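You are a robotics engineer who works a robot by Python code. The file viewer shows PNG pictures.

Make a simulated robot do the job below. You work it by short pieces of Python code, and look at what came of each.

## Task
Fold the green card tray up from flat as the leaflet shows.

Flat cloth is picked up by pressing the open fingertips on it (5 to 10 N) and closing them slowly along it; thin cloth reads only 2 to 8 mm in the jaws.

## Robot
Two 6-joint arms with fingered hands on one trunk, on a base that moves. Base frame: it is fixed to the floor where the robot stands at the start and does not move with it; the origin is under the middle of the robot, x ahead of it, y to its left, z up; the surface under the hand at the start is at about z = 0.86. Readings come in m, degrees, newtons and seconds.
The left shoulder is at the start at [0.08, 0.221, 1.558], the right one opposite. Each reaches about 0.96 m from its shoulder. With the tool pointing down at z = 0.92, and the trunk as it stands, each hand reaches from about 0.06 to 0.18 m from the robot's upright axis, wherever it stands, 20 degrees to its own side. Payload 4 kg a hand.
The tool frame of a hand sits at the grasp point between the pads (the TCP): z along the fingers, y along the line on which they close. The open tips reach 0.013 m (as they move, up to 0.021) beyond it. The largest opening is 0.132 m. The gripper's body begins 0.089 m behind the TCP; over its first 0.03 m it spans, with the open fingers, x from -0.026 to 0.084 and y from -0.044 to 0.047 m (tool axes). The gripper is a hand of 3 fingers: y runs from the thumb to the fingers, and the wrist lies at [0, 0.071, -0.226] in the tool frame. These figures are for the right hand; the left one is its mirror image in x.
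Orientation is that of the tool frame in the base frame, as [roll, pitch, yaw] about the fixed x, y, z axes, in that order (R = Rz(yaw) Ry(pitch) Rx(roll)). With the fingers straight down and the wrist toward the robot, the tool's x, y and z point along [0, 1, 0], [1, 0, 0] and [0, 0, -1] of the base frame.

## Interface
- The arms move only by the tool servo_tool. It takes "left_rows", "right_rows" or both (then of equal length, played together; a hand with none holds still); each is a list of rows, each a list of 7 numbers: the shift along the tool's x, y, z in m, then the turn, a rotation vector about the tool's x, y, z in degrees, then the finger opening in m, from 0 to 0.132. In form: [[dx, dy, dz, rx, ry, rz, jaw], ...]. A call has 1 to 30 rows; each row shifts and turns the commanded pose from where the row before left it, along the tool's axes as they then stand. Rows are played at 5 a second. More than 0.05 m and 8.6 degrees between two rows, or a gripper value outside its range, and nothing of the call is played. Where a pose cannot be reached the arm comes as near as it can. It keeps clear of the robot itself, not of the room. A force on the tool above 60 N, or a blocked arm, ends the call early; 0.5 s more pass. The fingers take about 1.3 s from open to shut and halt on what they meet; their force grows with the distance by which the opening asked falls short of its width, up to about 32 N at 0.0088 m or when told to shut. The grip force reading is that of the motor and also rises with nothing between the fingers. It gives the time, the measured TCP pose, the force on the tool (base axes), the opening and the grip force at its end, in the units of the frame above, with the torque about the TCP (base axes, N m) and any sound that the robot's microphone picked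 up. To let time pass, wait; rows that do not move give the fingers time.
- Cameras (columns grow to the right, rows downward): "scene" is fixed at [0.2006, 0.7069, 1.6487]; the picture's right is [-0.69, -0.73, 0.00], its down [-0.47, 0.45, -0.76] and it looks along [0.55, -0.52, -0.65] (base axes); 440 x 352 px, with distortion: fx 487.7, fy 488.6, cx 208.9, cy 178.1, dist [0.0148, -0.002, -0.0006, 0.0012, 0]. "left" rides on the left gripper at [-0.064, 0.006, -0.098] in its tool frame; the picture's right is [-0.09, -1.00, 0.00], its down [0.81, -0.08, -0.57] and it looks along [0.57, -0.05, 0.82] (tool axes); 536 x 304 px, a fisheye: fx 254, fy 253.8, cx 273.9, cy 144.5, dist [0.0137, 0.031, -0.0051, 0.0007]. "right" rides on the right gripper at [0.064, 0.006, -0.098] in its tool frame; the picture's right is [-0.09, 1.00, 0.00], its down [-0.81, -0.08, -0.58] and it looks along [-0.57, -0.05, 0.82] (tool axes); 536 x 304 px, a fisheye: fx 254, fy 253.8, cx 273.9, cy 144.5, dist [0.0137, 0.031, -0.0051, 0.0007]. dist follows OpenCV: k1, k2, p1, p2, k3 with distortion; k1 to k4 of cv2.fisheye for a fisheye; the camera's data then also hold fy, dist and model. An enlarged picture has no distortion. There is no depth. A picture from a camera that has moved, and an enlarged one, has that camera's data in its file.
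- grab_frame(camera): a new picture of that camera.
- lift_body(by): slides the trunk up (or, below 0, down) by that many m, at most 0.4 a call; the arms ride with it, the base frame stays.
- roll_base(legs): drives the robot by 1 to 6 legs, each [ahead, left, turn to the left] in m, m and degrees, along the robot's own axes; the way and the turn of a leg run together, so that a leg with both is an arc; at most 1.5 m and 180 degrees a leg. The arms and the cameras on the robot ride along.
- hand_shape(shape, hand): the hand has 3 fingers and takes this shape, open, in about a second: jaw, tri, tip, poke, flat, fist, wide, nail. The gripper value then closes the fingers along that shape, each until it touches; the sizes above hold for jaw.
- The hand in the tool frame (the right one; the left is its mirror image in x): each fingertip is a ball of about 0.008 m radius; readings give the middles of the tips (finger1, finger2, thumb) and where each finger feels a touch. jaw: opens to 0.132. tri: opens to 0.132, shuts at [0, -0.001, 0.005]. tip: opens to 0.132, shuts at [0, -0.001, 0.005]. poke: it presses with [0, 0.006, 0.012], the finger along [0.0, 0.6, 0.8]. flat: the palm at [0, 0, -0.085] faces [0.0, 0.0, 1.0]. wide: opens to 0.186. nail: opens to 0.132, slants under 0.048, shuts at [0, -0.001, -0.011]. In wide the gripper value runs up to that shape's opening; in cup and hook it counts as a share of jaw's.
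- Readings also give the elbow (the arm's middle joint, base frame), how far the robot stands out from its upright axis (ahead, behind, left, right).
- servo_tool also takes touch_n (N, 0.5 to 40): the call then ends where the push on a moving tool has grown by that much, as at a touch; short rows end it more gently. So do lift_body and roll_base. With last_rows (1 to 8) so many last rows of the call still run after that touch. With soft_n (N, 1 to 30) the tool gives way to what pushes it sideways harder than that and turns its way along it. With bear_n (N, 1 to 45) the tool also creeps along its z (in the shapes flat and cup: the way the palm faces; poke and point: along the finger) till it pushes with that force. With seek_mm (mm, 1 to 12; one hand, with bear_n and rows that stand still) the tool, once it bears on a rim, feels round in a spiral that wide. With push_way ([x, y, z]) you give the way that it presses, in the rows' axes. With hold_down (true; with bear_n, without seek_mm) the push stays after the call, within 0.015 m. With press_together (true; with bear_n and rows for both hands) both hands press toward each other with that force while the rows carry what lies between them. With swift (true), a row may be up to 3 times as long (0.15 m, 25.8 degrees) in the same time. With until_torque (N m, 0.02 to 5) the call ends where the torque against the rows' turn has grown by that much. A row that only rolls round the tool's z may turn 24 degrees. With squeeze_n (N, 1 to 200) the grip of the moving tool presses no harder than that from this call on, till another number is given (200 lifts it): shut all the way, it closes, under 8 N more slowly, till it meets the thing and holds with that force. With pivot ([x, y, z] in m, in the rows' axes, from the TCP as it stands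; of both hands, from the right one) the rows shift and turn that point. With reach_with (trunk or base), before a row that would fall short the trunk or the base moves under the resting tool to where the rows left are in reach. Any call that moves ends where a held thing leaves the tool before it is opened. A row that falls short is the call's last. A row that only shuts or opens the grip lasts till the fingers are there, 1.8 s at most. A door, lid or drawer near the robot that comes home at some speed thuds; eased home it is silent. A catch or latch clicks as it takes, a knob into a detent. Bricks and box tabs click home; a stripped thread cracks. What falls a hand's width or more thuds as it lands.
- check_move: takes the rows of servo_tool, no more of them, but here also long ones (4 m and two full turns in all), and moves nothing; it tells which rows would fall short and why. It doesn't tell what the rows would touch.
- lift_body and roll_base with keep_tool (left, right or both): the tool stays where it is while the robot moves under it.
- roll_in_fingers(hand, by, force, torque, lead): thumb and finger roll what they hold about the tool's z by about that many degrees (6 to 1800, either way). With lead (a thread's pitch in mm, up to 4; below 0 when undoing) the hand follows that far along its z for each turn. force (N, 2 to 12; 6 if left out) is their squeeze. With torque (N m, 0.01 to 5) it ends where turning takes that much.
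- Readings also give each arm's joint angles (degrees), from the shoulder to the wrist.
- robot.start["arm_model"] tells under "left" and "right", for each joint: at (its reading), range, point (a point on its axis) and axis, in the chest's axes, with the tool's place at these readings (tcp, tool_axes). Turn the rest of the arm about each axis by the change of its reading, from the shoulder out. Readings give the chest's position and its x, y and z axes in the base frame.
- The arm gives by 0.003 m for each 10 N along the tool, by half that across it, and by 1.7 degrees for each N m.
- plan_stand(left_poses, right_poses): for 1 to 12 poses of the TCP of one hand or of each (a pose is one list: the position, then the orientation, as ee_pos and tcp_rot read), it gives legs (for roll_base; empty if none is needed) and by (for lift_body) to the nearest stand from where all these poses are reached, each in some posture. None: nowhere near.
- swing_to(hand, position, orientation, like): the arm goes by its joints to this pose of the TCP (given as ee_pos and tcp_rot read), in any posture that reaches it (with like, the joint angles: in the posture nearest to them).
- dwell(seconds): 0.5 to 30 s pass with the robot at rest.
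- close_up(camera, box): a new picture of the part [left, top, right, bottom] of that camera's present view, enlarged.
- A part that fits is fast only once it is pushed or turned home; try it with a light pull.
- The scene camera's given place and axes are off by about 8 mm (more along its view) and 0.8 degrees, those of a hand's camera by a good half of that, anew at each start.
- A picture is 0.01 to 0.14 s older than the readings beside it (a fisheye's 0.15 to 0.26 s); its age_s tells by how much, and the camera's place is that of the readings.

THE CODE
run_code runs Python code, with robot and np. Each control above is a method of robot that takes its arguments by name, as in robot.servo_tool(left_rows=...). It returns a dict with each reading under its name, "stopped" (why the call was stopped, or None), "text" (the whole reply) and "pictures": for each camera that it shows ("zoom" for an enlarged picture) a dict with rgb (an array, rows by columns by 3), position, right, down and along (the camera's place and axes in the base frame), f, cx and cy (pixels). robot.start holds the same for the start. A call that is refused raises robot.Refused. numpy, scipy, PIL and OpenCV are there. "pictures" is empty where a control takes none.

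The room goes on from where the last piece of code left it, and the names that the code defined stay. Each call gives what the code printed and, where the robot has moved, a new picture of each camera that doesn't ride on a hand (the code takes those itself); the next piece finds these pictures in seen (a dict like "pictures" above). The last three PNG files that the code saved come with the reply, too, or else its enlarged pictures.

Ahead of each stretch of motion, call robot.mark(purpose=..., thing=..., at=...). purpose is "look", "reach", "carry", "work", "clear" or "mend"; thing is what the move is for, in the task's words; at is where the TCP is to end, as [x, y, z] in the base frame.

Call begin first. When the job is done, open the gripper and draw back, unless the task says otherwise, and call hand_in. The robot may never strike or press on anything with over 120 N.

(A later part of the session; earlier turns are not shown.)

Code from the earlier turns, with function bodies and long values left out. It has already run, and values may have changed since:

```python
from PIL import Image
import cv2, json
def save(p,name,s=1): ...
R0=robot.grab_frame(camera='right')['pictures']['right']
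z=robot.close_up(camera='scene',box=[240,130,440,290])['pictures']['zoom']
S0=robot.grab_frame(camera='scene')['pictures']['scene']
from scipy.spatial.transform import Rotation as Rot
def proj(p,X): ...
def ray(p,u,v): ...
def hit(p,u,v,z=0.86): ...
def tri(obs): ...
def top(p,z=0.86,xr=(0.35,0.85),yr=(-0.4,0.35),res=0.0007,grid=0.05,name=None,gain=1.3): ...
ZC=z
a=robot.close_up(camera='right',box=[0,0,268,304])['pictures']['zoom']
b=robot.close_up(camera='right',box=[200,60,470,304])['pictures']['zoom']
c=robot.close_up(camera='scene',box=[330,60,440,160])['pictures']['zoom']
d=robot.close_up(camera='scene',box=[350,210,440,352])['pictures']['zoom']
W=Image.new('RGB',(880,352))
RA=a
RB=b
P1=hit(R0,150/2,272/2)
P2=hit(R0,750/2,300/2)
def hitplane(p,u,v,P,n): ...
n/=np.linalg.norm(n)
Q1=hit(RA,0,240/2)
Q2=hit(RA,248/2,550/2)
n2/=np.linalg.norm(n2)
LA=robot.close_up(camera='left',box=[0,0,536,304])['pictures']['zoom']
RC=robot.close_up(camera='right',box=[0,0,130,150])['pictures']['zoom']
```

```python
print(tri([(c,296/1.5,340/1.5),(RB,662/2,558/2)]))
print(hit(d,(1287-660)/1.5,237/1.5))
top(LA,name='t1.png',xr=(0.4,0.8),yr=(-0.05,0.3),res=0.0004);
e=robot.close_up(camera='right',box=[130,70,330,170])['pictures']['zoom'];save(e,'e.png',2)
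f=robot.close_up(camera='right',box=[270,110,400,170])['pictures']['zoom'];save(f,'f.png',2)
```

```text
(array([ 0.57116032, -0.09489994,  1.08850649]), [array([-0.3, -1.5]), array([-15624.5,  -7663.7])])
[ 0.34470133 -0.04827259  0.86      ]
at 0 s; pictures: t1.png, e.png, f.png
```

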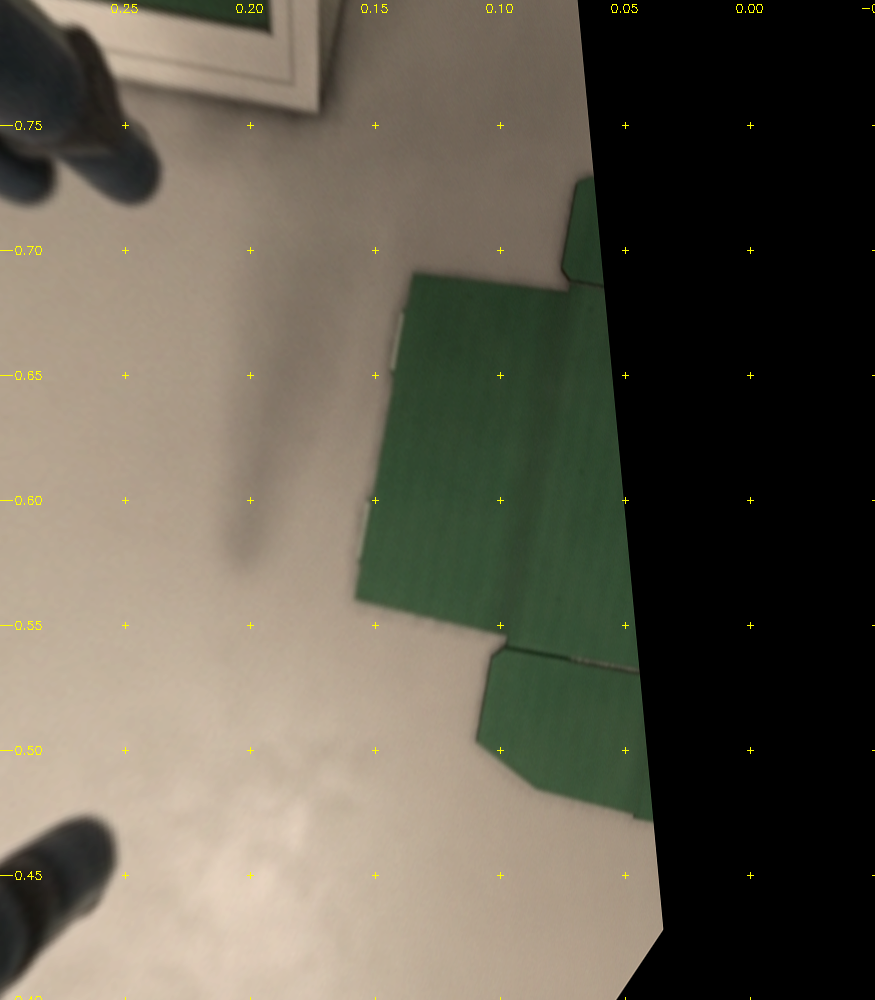

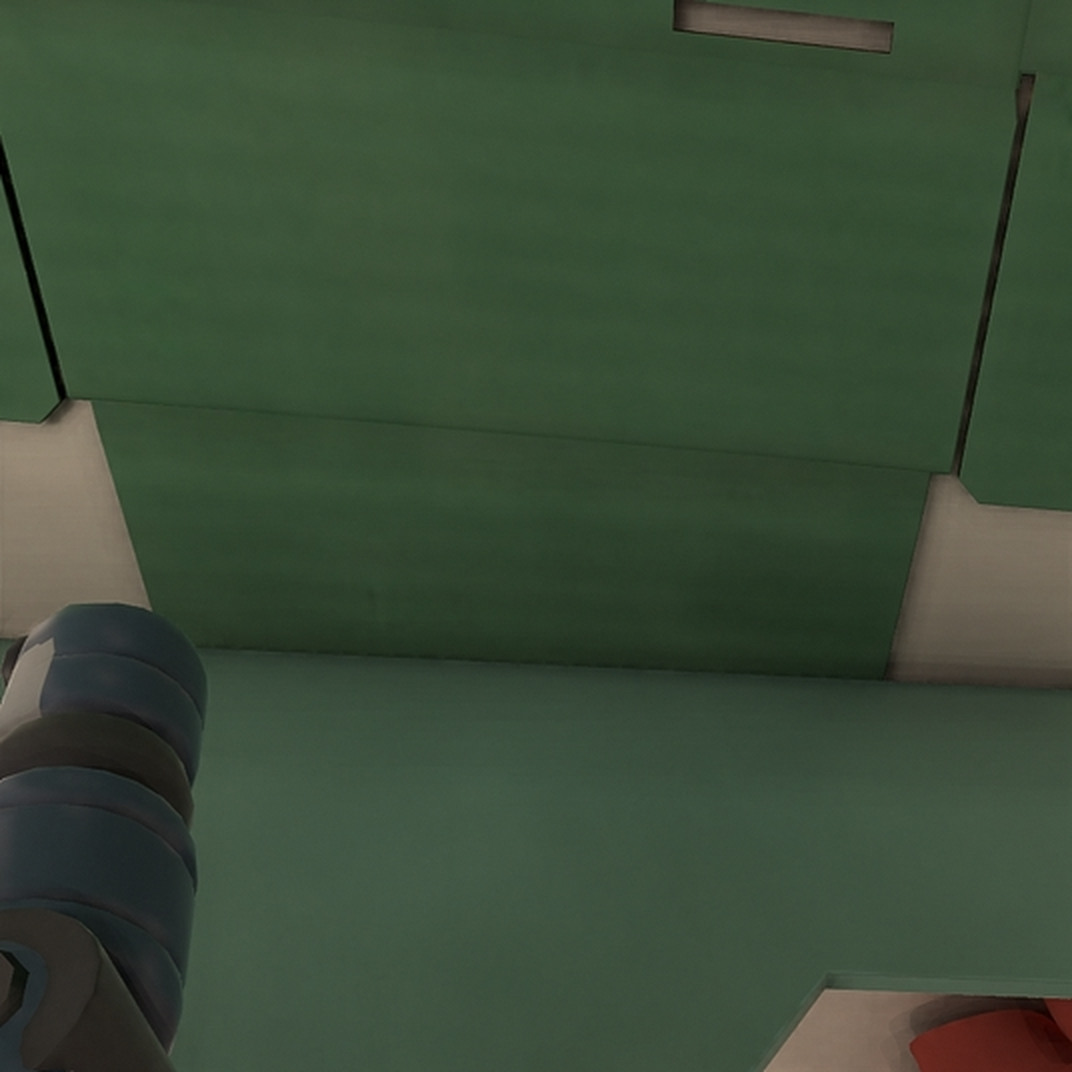

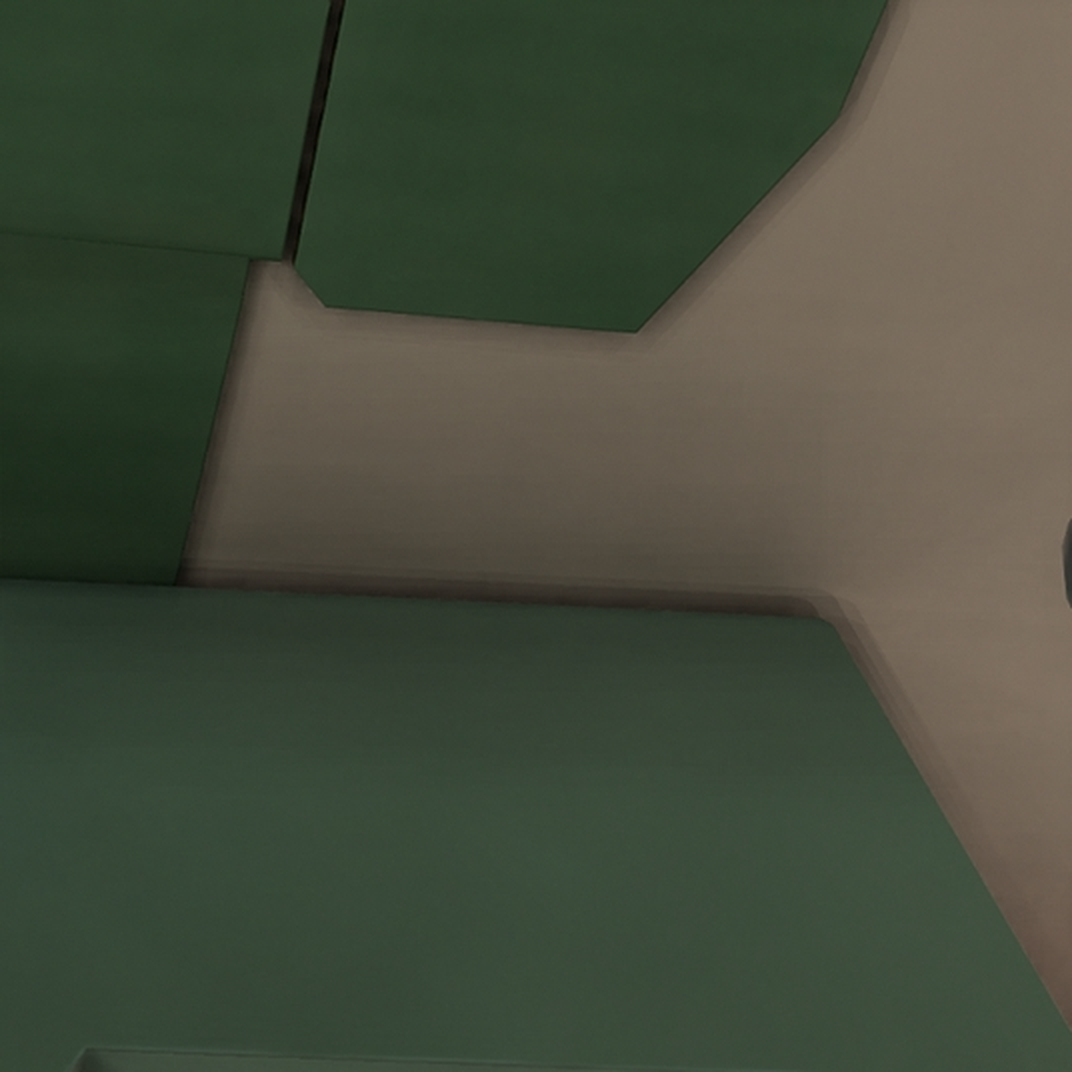

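```python
ims=[]
for b in ([270,125,320,165],[350,130,400,170],[55,115,105,160],[5,100,70,200]):
    z=robot.close_up(camera='right',box=b)['pictures']['zoom']
    ims.append(Image.fromarray(np.clip(z['rgb']*1.6,0,255).astype(np.uint8)))
W=Image.new('RGB',(1072,1072))
for i,im in enumerate(ims): W.paste(im,((i%2)*536,(i//2)*536))
W.save('feet.png')
z=robot.close_up(camera='scene',box=[400,230,440,290])['pictures']['zoom'];save(z,'g.png',2)
z=robot.close_up(camera='right',box=[40,160,200,280])['pictures']['zoom'];save(z,'h.png',2)
```

```text
at 0 s; pictures: feet.png, g.png, h.png
```

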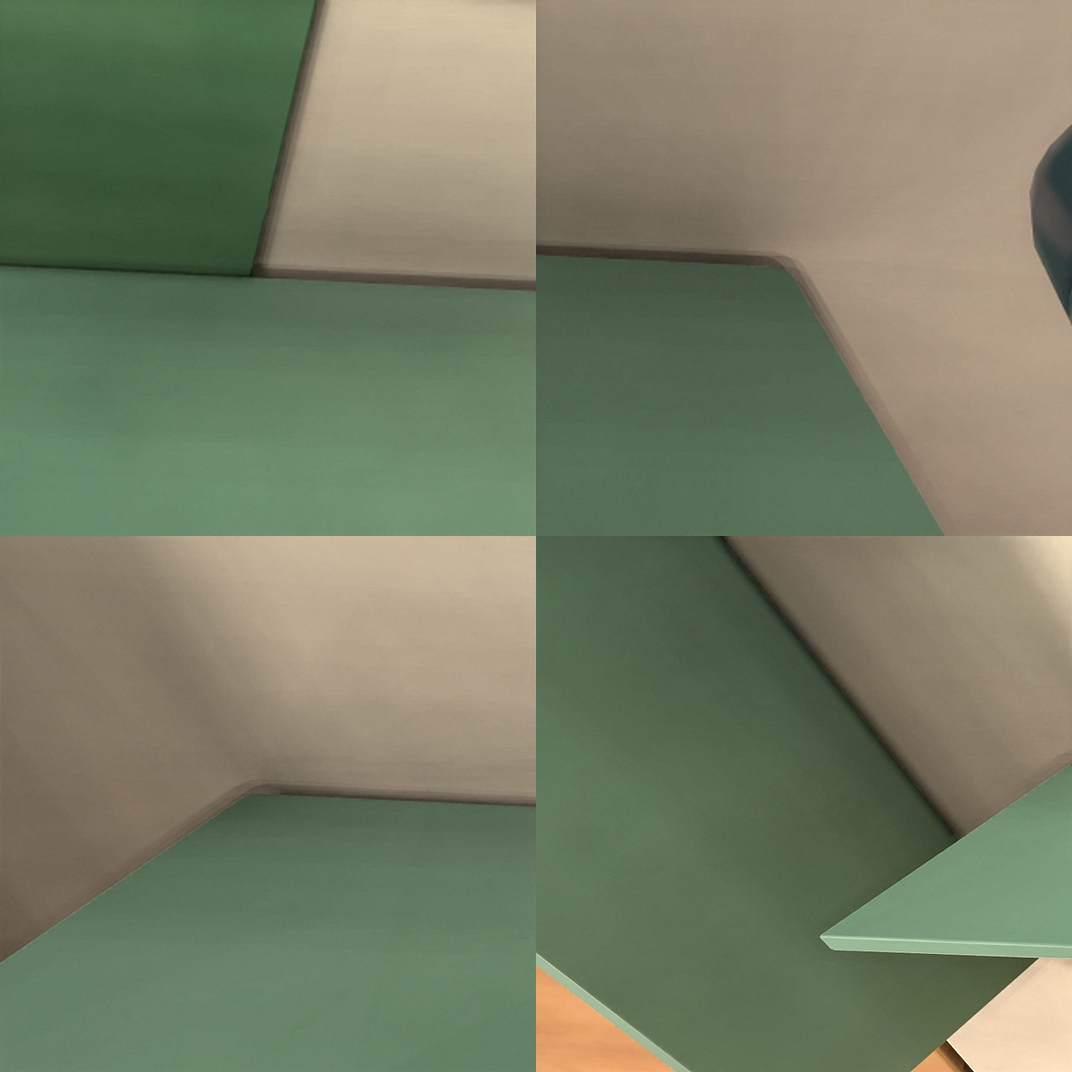

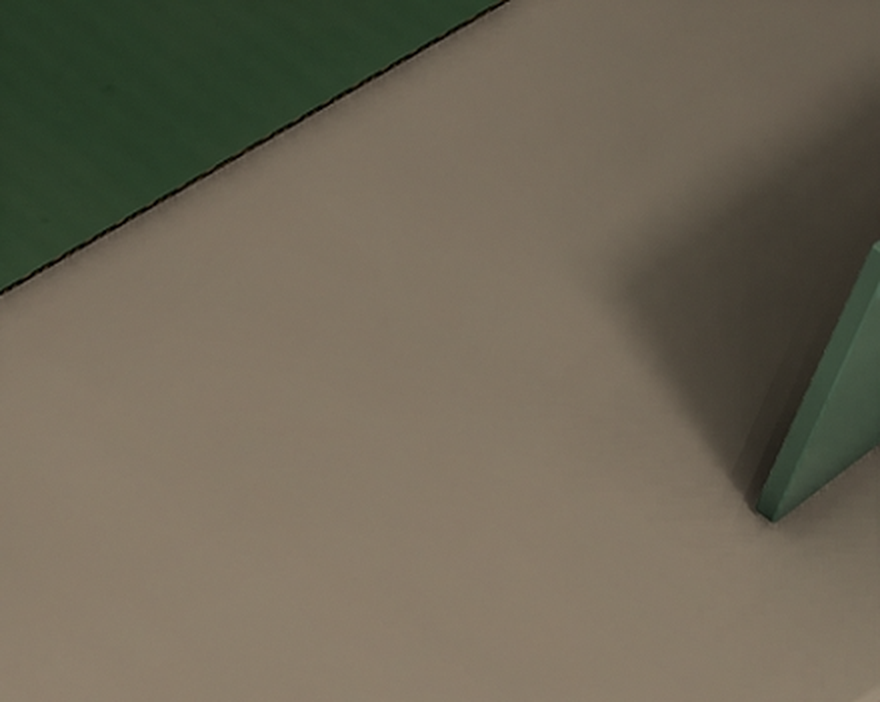

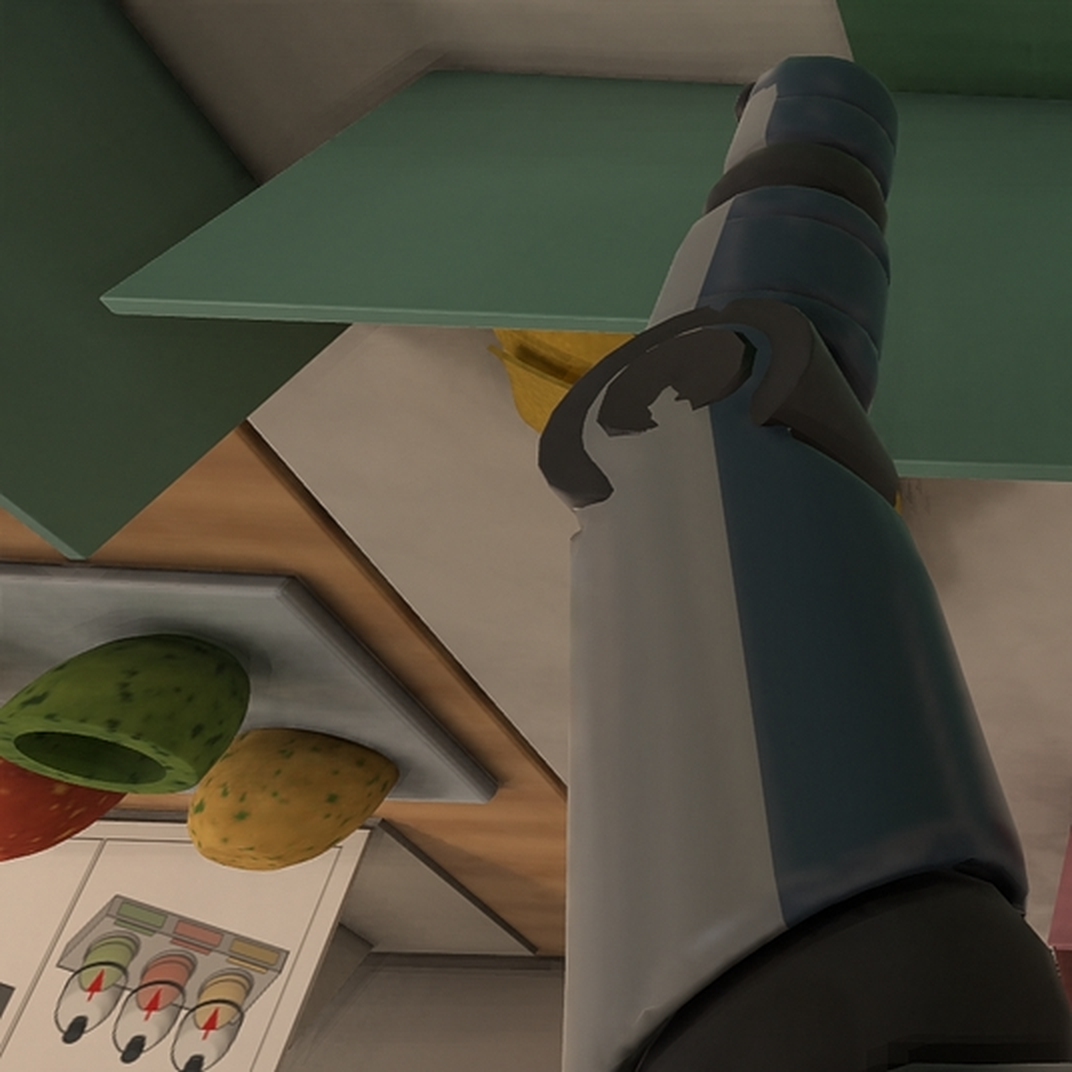

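```python
from scipy.optimize import least_squares
AM=robot.start['arm_model']
ST=dict(robot.start)
def Rrpy(r): return Rot.from_euler('xyz',r,degrees=True).as_matrix()
def rpy(R): return Rot.from_matrix(R).as_euler('xyz',degrees=True)
def rot(ax,deg):
    ax=np.asarray(ax,float);ax=ax/np.linalg.norm(ax);t=np.radians(deg)
    K=np.array([[0,-ax[2],ax[1]],[ax[2],0,-ax[0]],[-ax[1],ax[0],0]])
    return np.eye(3)+np.sin(t)*K+(1-np.cos(t))*K@K
IDX=[0,1,3,4,5,6]
def fk(h,q,chest=None,full=False):
    m=AM[h];R=np.eye(3);t=np.zeros(3);pts=[]
    for i in IDX:
        Ri=rot(m['axis'][i],q[i]-m['at'][i]);p=np.array(m['point'][i])
        pts.append(R@p+t)
        t=R@(p-Ri@p)+t;R=R@Ri
    P=R@np.array(m['tcp'])+t;Rt=R@np.array(m['tool_axes']).T
    cp,ca=chest if chest else (np.array(ST['chest position']),np.array(ST['chest axes']).T)
    if full: return cp+ca@P,ca@Rt,[cp+ca@p for p in pts]
    return cp+ca@P,ca@Rt
def ik(h,P,R,q0,chest=None):
    rg=np.array(AM[h]['range'])[IDX]
    def f(x):
        q=np.zeros(7);q[IDX]=x;p,r=fk(h,q,chest)
        return np.r_[(p-P)*1000,Rot.from_matrix(r@R.T).as_rotvec()*200]
    x0=np.clip(np.array(q0)[IDX],rg[:,0]+.01,rg[:,1]-.01)
    s=least_squares(f,x0,bounds=(rg[:,0],rg[:,1]),max_nfev=60)
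    q=np.zeros(7);q[IDX]=s.x
    return q,np.linalg.norm(s.fun)
print(fk('left',ST['left_joint angles']))
RD=np.array([[0,1,0],[1,0,0],[0,0,-1.]])
for P in ([0.5,-0.03,0.87],[0.7,-0.03,0.87]):
  for tilt in (0,):
    q=np.array(ST['right_joint angles'])
    for sg in (1,-1):
        q=np.array(ST['right_joint angles'])
        for yaw in range(0,200,30):
            R=rot([0,0,1],sg*yaw)@RD
            q,e=ik('right',np.array(P),R,q)
            print(P,sg*yaw,q.round(0),round(e,1))
```

```text
(array([0.59682326, 0.22095098, 0.9449493 ]), array([[-8.41713353e-05,  1.00002343e+00,  5.34720127e-03],
       [ 1.00000004e+00,  8.30053757e-05,  6.85549751e-05],
       [ 7.04741677e-05,  5.34723717e-03, -1.00002339e+00]]))
[0.5, -0.03, 0.87] 0 [ -21.   30.    0.   39.   14. -107.   21.] 0.0
[0.5, -0.03, 0.87] 30 [ -25.   32.    0.   36.   -3. -108.   -5.] 0.0
[0.5, -0.03, 0.87] 60 [ -29.   28.    0.   42.  -20. -105.  -30.] 0.0
[0.5, -0.03, 0.87] 90 [-32.  22.   0.  52. -33. -97. -55.] 0.0
[0.5, -0.03, 0.87] 120 [-33.  15.   0.  62. -40. -82. -79.] 0.0
[0.5, -0.03, 0.87] 150 [ -32.    9.    0.   71.  -39.  -64. -105.] 0.0
[0.5, -0.03, 0.87] 180 [ -29.    4.    0.   76.  -25.  -47. -140.] 0.0
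[0.5, -0.03, 0.87] 0 [ -21.   30.    0.   39.   14. -107.   21.] 0.0
[0.5, -0.03, 0.87] -30 [ -18.   25.    0.   48.   29. -101.   46.] 0.0
[0.5, -0.03, 0.87] -60 [-16.  18.   0.  59.  39. -88.  71.] 0.0
[0.5, -0.03, 0.87] -90 [-16.  11.   0.  68.  41. -71.  95.] 0.0
[0.5, -0.03, 0.87] -120 [-19.   6.   0.  75.  32. -53. 125.] 0.0
[0.5, -0.03, 0.87] -150 [-23.   3.   0.  78.   6. -41. 170.] 0.0
[0.5, -0.03, 0.87] -180 [-15.   1.   0.  77.  18. -35. 172.] 78.3
[0.7, -0.03, 0.87] 0 [-16.  49.   0.  12.  10. -82.  12.] 91.2
[0.7, -0.03, 0.87] 30 [-18.  49.   0.  12.  -8. -82.  -9.] 91.8
[0.7, -0.03, 0.87] 60 [-20.  49.   0.  12. -24. -77. -30.] 83.8
[0.7, -0.03, 0.87] 90 [-22.  48.   0.  12. -38. -67. -50.] 68.8
[0.7, -0.03, 0.87] 120 [-22.  47.   0.  12. -48. -54. -69.] 49.9
[0.7, -0.03, 0.87] 150 [-21.  46.   0.  12. -52. -37. -91.] 31.3
[0.7, -0.03, 0.87] 180 [ -19.   45.    0.   12.  -37.  -19. -130.] 18.9
[0.7, -0.03, 0.87] 0 [-16.  49.   0.  12.  10. -82.  12.] 91.2
[0.7, -0.03, 0.87] -30 [-13.  48.   0.  12.  26. -76.  33.] 82.1
[0.7, -0.03, 0.87] -60 [-12.  47.   0.  12.  40. -66.  53.] 66.3
[0.7, -0.03, 0.87] -90 [-12.  46.   0.  12.  49. -52.  72.] 47.2
[0.7, -0.03, 0.87] -120 [-13.  45.   0.  12.  52. -35.  95.] 29.1
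[0.7, -0.03, 0.87] -150 [-16.  45.   0.  12.  31. -18. 140.] 18.0
[0.7, -0.03, 0.87] -180 [-14.  49.   0.   2.  19.  -6. 172.] 45.9
at 0 s; pictures: none, as the robot has not moved
```

```python
def zoom_at(cam,X,half=30,pic=None):
    pic=pic or robot.grab_frame(camera=cam)['pictures'][cam]
    u,v=proj(pic,X)[0];H,W=pic['rgb'].shape[:2]
    b=[max(0,u-half),max(0,v-half),min(W,u+half),min(H,v+half)]
    return robot.close_up(camera=cam,box=[int(round(t)) for t in b])['pictures']['zoom']
s1=robot.close_up(camera='scene',box=[248,200,358,280])['pictures']['zoom'];save(s1,'s1.png',2.5)
l1=robot.close_up(camera='left',box=[180,0,400,20])['pictures']['zoom'];save(l1,'l1.png',2)
print({k:v for k,v in l1.items() if k!='rgb'})
top(RA,z=0.862,name='t2.png',xr=(0.42,0.73),yr=(-0.31,-0.03),res=0.0003,grid=0.02,gain=1.6);
```

```text
{'position': array([0.6062, 0.156 , 1.0412]), 'right': array([-0.9957, -0.0931, -0.0019]), 'down': array([-0.0773,  0.8146,  0.5749]), 'along': array([-0.0519,  0.5726, -0.8183]), 'f': 517.2, 'cx': 223.4, 'cy': 584.4, 'age_s': 0.184}
at 0 s; pictures: s1.png, l1.png, t2.png
```

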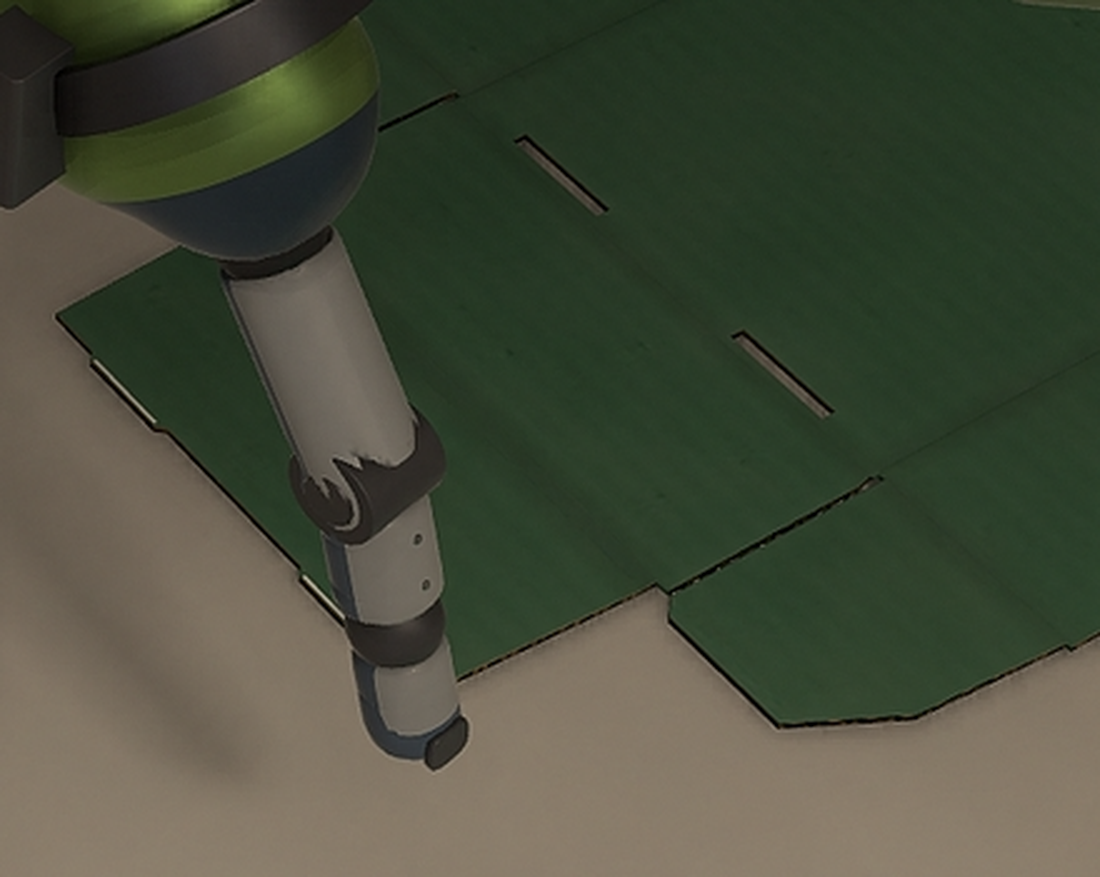

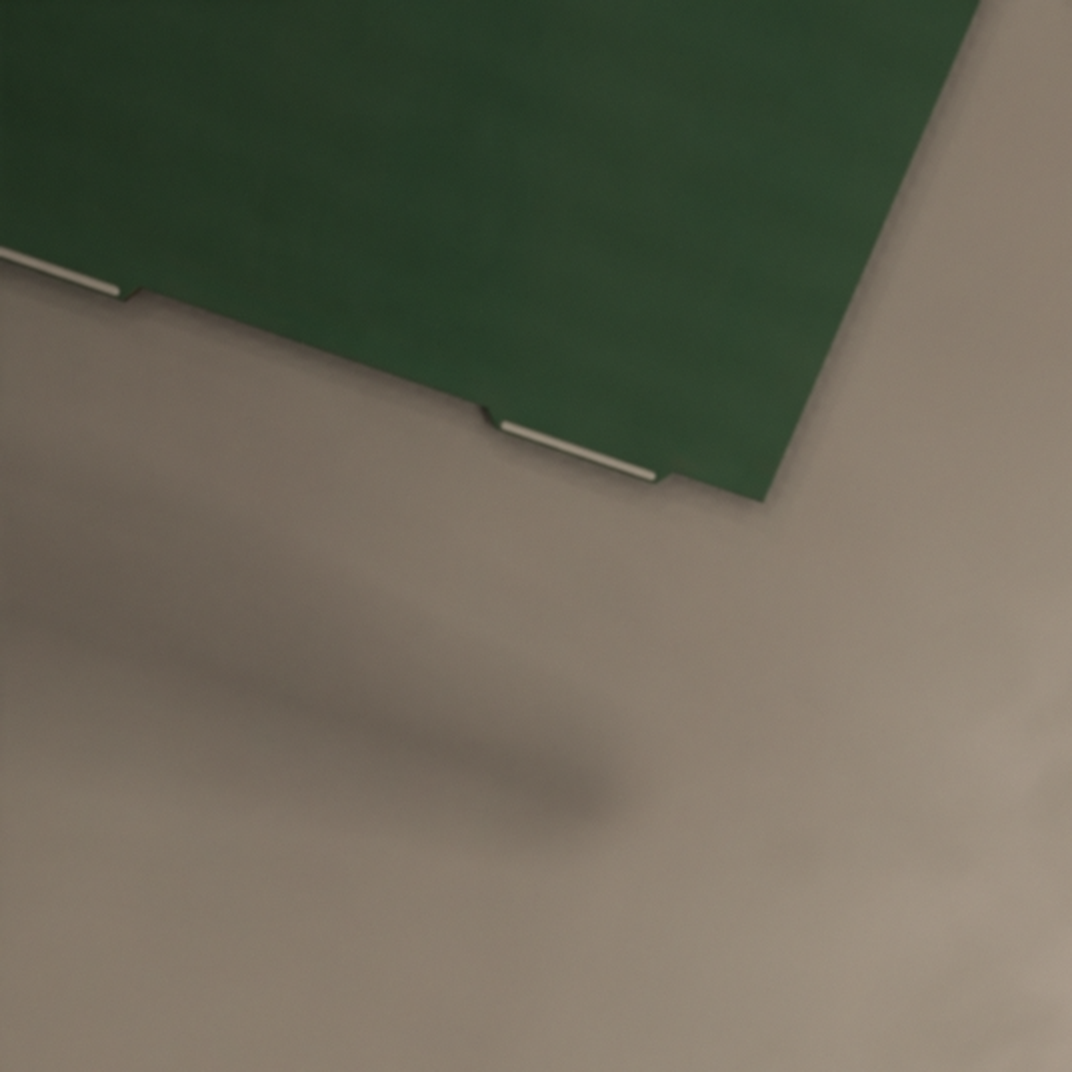

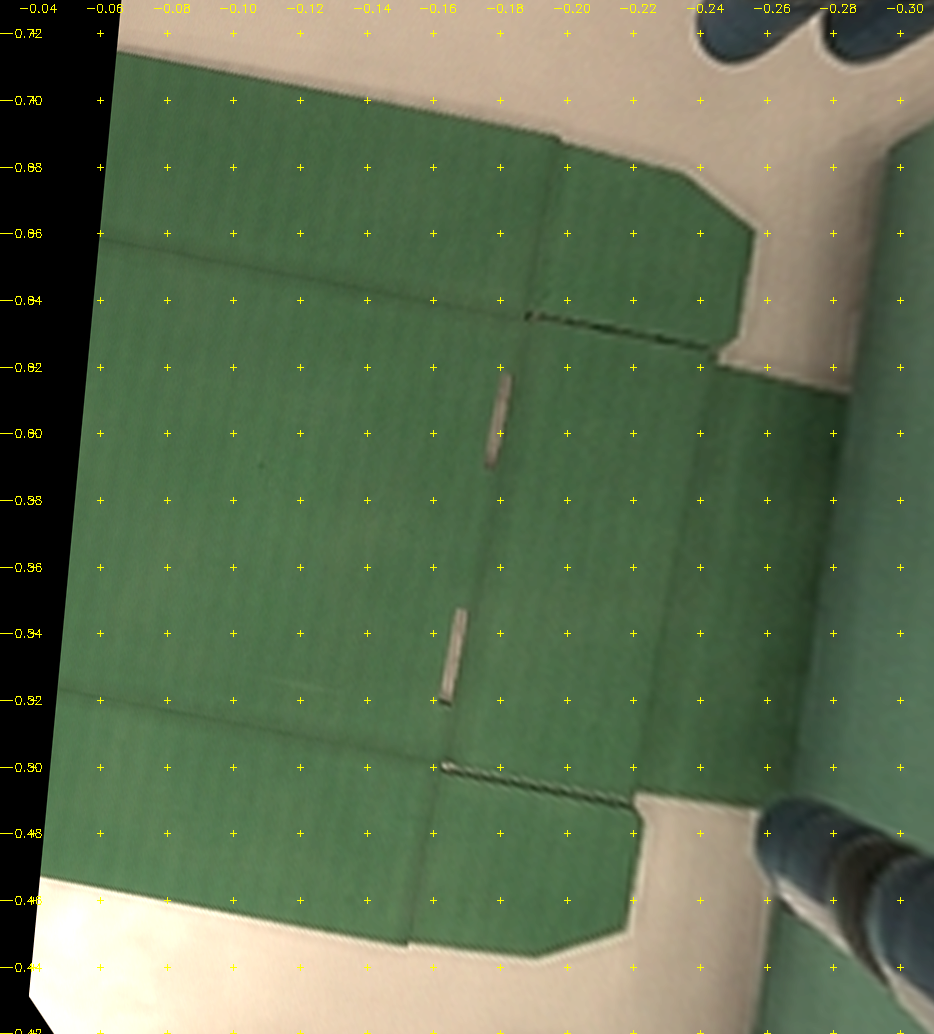

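```python
from scipy.interpolate import PchipInterpolator
from scipy.spatial.transform import Slerp
Z=np.array([0,0,1.])
LAST={}
CMD={}
JAW={'left':0.132,'right':0.132}
def upd(r):
    for k,v in r.items():
        if k not in('pictures',): ST[k]=v
    LAST.clear();LAST.update(r)
def meas(h): return np.array(ST[h+'_ee_pos'],float),Rrpy(ST[h+'_tcp_rot'])
def sync(h=None):
    for k in ([h] if h else ['left','right']): CMD[k]=meas(k)
sync()
def rows_of(h,poses):
    P,R=CMD[h];out=[]
    for p,r,j in poses:
        d=R.T@(np.asarray(p)-P);w=np.degrees(Rot.from_matrix(R.T@r).as_rotvec())
        out.append([float(t) for t in np.r_[d,w,j]]);P,R=np.asarray(p),r
    return out
def path(h,wps,v=0.15,w=35,n=None,ease=True,start=None):
    P,R=start[:2] if start else CMD[h];j0=start[2] if start else JAW[h]
    ps=[P]+[np.asarray(x[0],float) for x in wps];rs=[R]+[x[1] for x in wps];js=[j0]+[x[2] for x in wps]
    T=[0]
    for i in range(1,len(ps)):
        ang=np.degrees(np.linalg.norm(Rot.from_matrix(rs[i-1].T@rs[i]).as_rotvec()))
        T.append(T[-1]+max(np.linalg.norm(ps[i]-ps[i-1])/v,ang/w,abs(js[i]-js[i-1])/0.1,1e-3))
    T=np.array(T);fp=PchipInterpolator(T,np.array(ps)) if len(ps)>2 else (lambda t:ps[0]+(ps[1]-ps[0])*t/T[-1])
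    sl=Slerp(T,Rot.from_matrix(np.array(rs)))
    n=n or max(1,int(np.ceil(T[-1]/0.2))+(2 if ease else 0))
    wt=np.ones(n)
    if ease and n>=4: wt[0]=wt[-1]=0.4;wt[1]=wt[-2]=0.8
    ts=np.clip(np.cumsum(wt)/wt.sum()*T[-1],0,T[-1])
    return [(np.array(fp(t)),sl(t).as_matrix(),float(np.interp(t,T,js))) for t in ts]
def show():
    for h in('left','right'):
        print(h,np.round(ST[h+'_ee_pos'],4),np.round(ST[h+'_tcp_rot'],1),'F',ST[h+'_contact_force'],'M',ST[h+'_moment'],'w',ST[h+'_width'],'g',ST[h+'_finger_force'],'q',ST[h+'_joint angles'],'err',np.round((meas(h)[0]-CMD[h][0])*1000,1))
    std=set(robot.start.keys())
    print('t',ST['time_s'],'stopped',LAST.get('stopped'),{k:v for k,v in LAST.items() if k not in std},'chest',ST['chest position'])
def go(left=None,right=None,quiet=False,**kw):
    a={}
    if left and right:
        n=max(len(left),len(right));left=left+[left[-1]]*(n-len(left));right=right+[right[-1]]*(n-len(right))
    if left: a['left_rows']=rows_of('left',left)
    if right: a['right_rows']=rows_of('right',right)
    r=robot.servo_tool(**a,**kw);upd(r)
    for h,ps in(('left',left),('right',right)):
        if ps:
            JAW[h]=ps[-1][2]
            if r['stopped'] or any(k in kw for k in('bear_n','soft_n')): sync(h)
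            else: CMD[h]=(np.asarray(ps[-1][0],float),ps[-1][1])
    if not quiet: show()
    return r
def chk(left=None,right=None):
    a={}
    if left and right:
        n=max(len(left),len(right));left=left+[left[-1]]*(n-len(left));right=right+[right[-1]]*(n-len(right))
    if left: a['left_rows']=rows_of('left',left)
    if right: a['right_rows']=rows_of('right',right)
    r=robot.check_move(**a);print(r['text']);return r
def setcard(c,ang):
    global C0,ANG,U,V
    C0=np.array([c[0],c[1],0.]);ANG=ang
    V=np.array([np.cos(np.radians(ang)),np.sin(np.radians(ang)),0]);U=np.cross(Z,V)
ZT=0.86
def W3(u,v,z): return C0+u*U+v*V+(ZT+z)*Z
def UVZ(P): d=np.asarray(P)-C0;return np.array([d@U,d@V,P[2]-ZT])
def RY(yaw): return rot(Z,ANG+yaw)@RD
setcard((0.5863,-0.0747),-10.4)
tgt=W3(0.056,0,0.036)
pl=path('left',[(W3(0.17,0,0.075),RY(50),0.08),(tgt,RY(90),0.04)],v=0.15,w=38)
print(len(pl));chk(left=pl)
robot.mark(purpose='reach',thing='green card tray',at=list(W3(0.056,0,0.018)))
r=go(left=pl);print(r['text'])
def wide(cam,name=None,s=2):
    p=robot.close_up(camera=cam,box=[0,0,536,304])['pictures']['zoom']
    if name: save(p,name,s)
    return p
L1=wide('left','l.png');R1=wide('right','r.png')
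```

```text
13
every row is in reach
left fingertips at the last pose, as now bent (base frame): [[0.62, 0.051, 0.893], [0.596, 0.055, 0.893], [0.581, -0.094, 0.894]]
left [ 0.5969 -0.0207  0.8972] [-1.800e+02  1.000e-01  1.695e+02] F [-0.5, 0.3, 0.7] M [0.01, -0.01, 0.0] w 0.0379 g 0.1 q [-17.9, 33.5, 0.0, 38.4, 42.4, -71.3, 83.4] err [ 0.5 -1.1  1.2]
right [ 0.5999 -0.2213  0.9433] [-179.9    0.    90. ] F [0.4, -0.1, -0.1] M [0.0, -0.02, 0.02] w 0.1317 g 0.0 q [0.0, 38.8, 0.0, 37.3, 0.0, -116.0, 0.0] err [-0.1 -0.3  1.3]
t 3.3 stopped None {"left joints allow a turn about the tool's z of": [10.0, -70.0]} chest [0.0054, -0.0021, 1.5582]
time_s: 3.3
left_ee_pos: [0.5969, -0.0207, 0.8972]
left_tcp_rot: [-180.0, 0.1, 169.5]
left_contact_force: [-0.5, 0.3, 0.7]
left_moment: [0.01, -0.01, 0.0]
left_width: 0.0379
left_finger_force: 0.1
left_shape: jaw
left_fingertips: [[-0.0126, 0.0282, 0.0049], [0.0122, 0.0266, 0.0052], [-0.0007, -0.0248, 0.0029]]
left_joint angles: [-17.9, 33.5, 0.0, 38.4, 42.4, -71.3, 83.4]
left_elbow: [0.304, 0.1509, 1.2674]
right_ee_pos: [0.5999, -0.2213, 0.9433]
right_tcp_rot: [-179.9, 0.0, 90.0]
right_contact_force: [0.4, -0.1, -0.1]
right_moment: [0.0, -0.02, 0.02]
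right_width: 0.1317
right_finger_force: 0.0
right_shape: jaw
right_fingertips: [[0.0122, 0.0744, 0.0043], [-0.0121, 0.0738, 0.0053], [-0.0003, -0.0749, 0.0042]]
right_joint angles: [0.0, 38.8, 0.0, 37.3, 0.0, -116.0, 0.0]
right_elbow: [0.341, -0.2232, 1.2891]
left joints allow a turn about the tool's z of: [10.0, -70.0]
trunk travel left (down, up): [-0.811, 0.029]
robot x, y, heading: [-0.001, 0.0042, 0.1]
stands out: [0.726, 0.29, 0.31, 0.293]
chest position: [0.0054, -0.0021, 1.5582]
chest axes: [[1.0, 0.0, -0.0034], [0.0, 1.0, 0.0004], [0.0034, -0.0004, 1.0]]
at 3 s; pictures: scene, l.png, r.png
```

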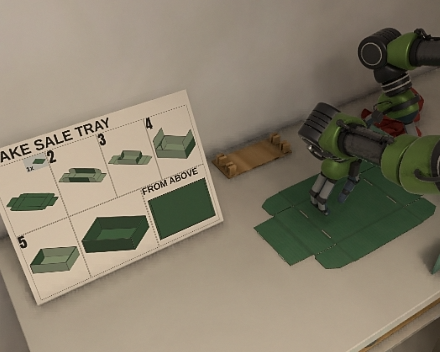

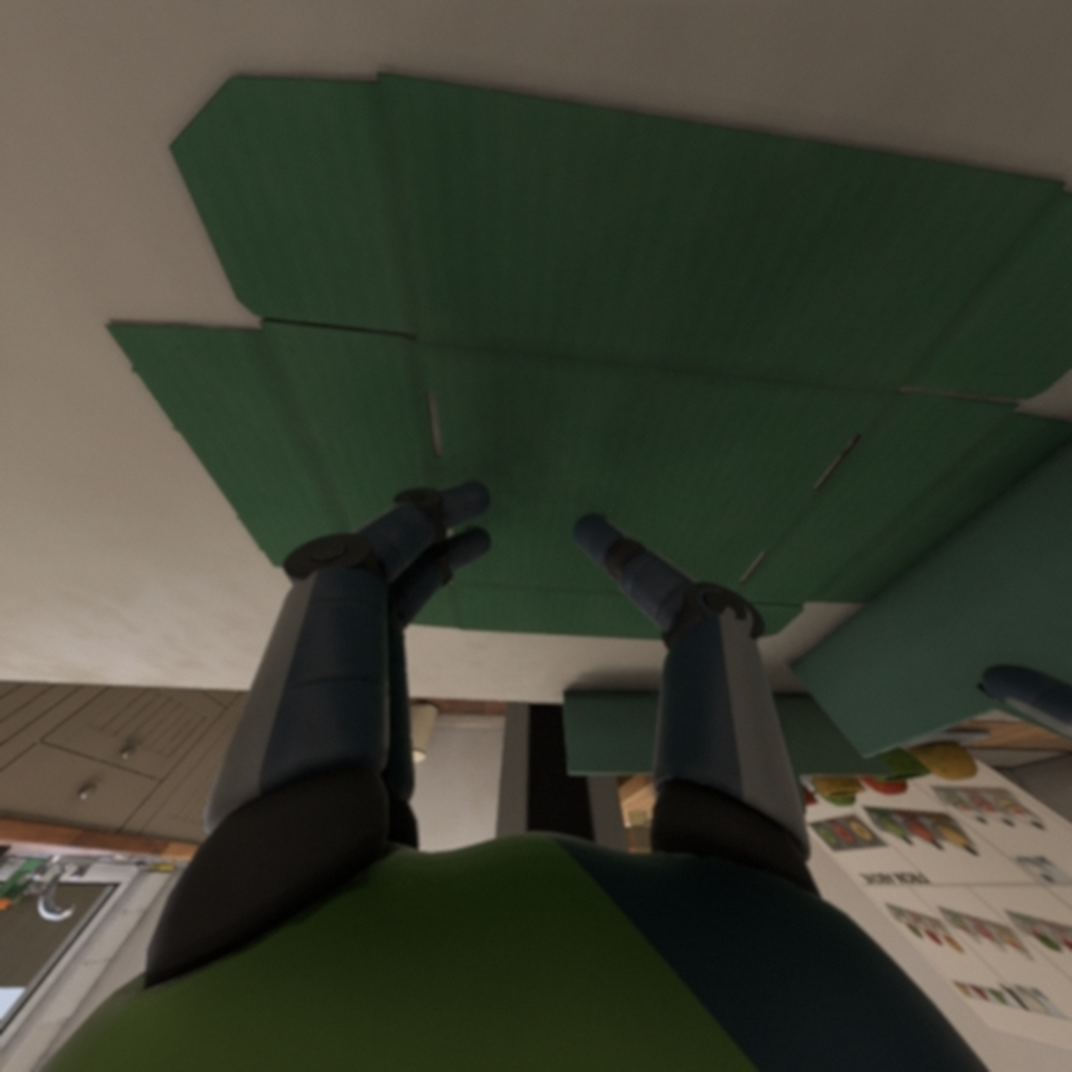

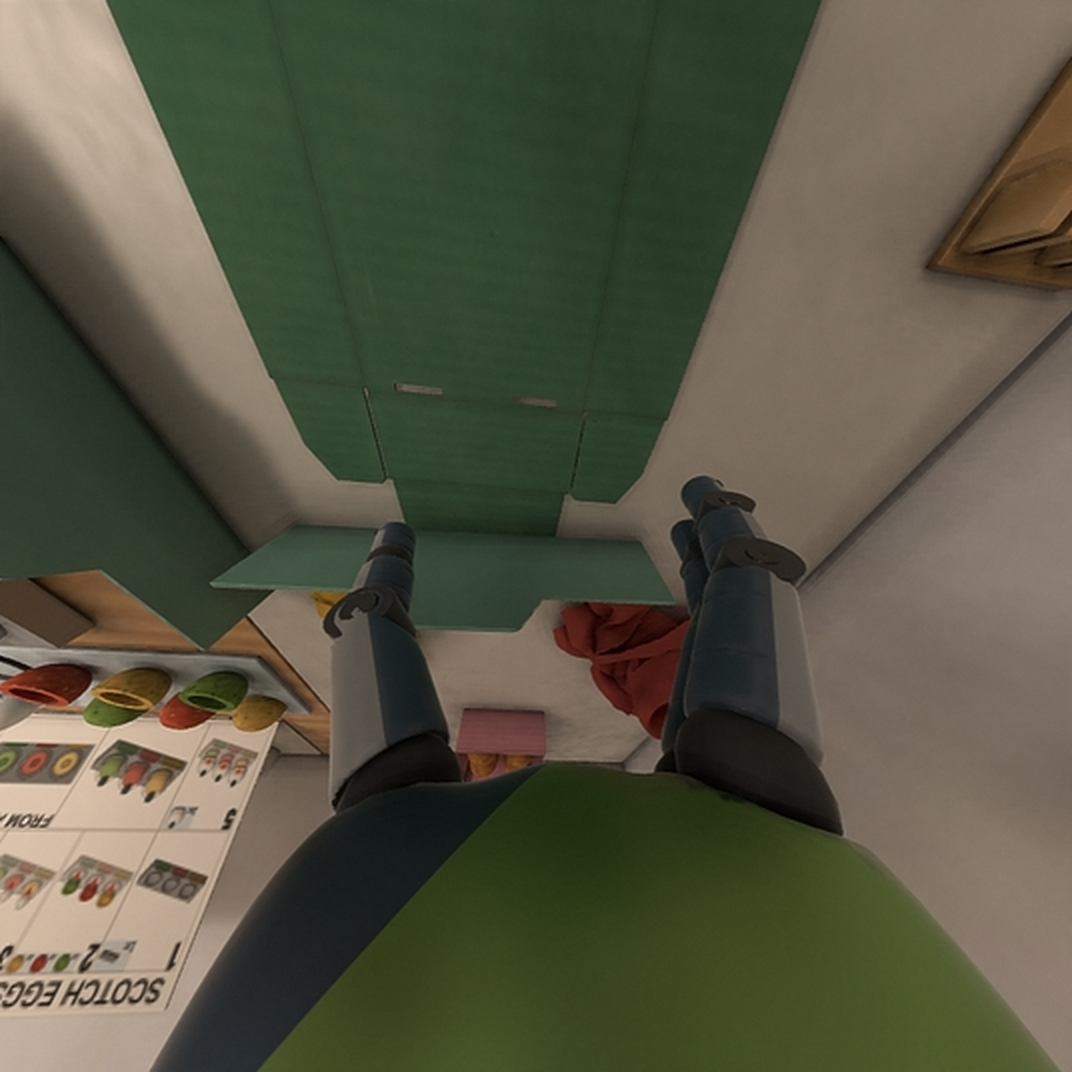

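```python
top(L1,z=0.862,name='t1.png',xr=(0.42,0.76),yr=(-0.31,0.18),res=0.0004,grid=0.02,gain=1.8);
S1=robot.grab_frame(camera='scene')['pictures']['scene']
sz=robot.close_up(camera='scene',box=[285,150,375,222])['pictures']['zoom'];save(sz,'sz.png',2.5)
lz=robot.close_up(camera='left',box=[110,90,440,250])['pictures']['zoom']
Image.fromarray(np.clip(lz['rgb']*2.0,0,255).astype(np.uint8)).resize((1072,1072),Image.LANCZOS).save('lz.png')
```

```text
at 3 s; pictures: t1.png, sz.png, lz.png
```

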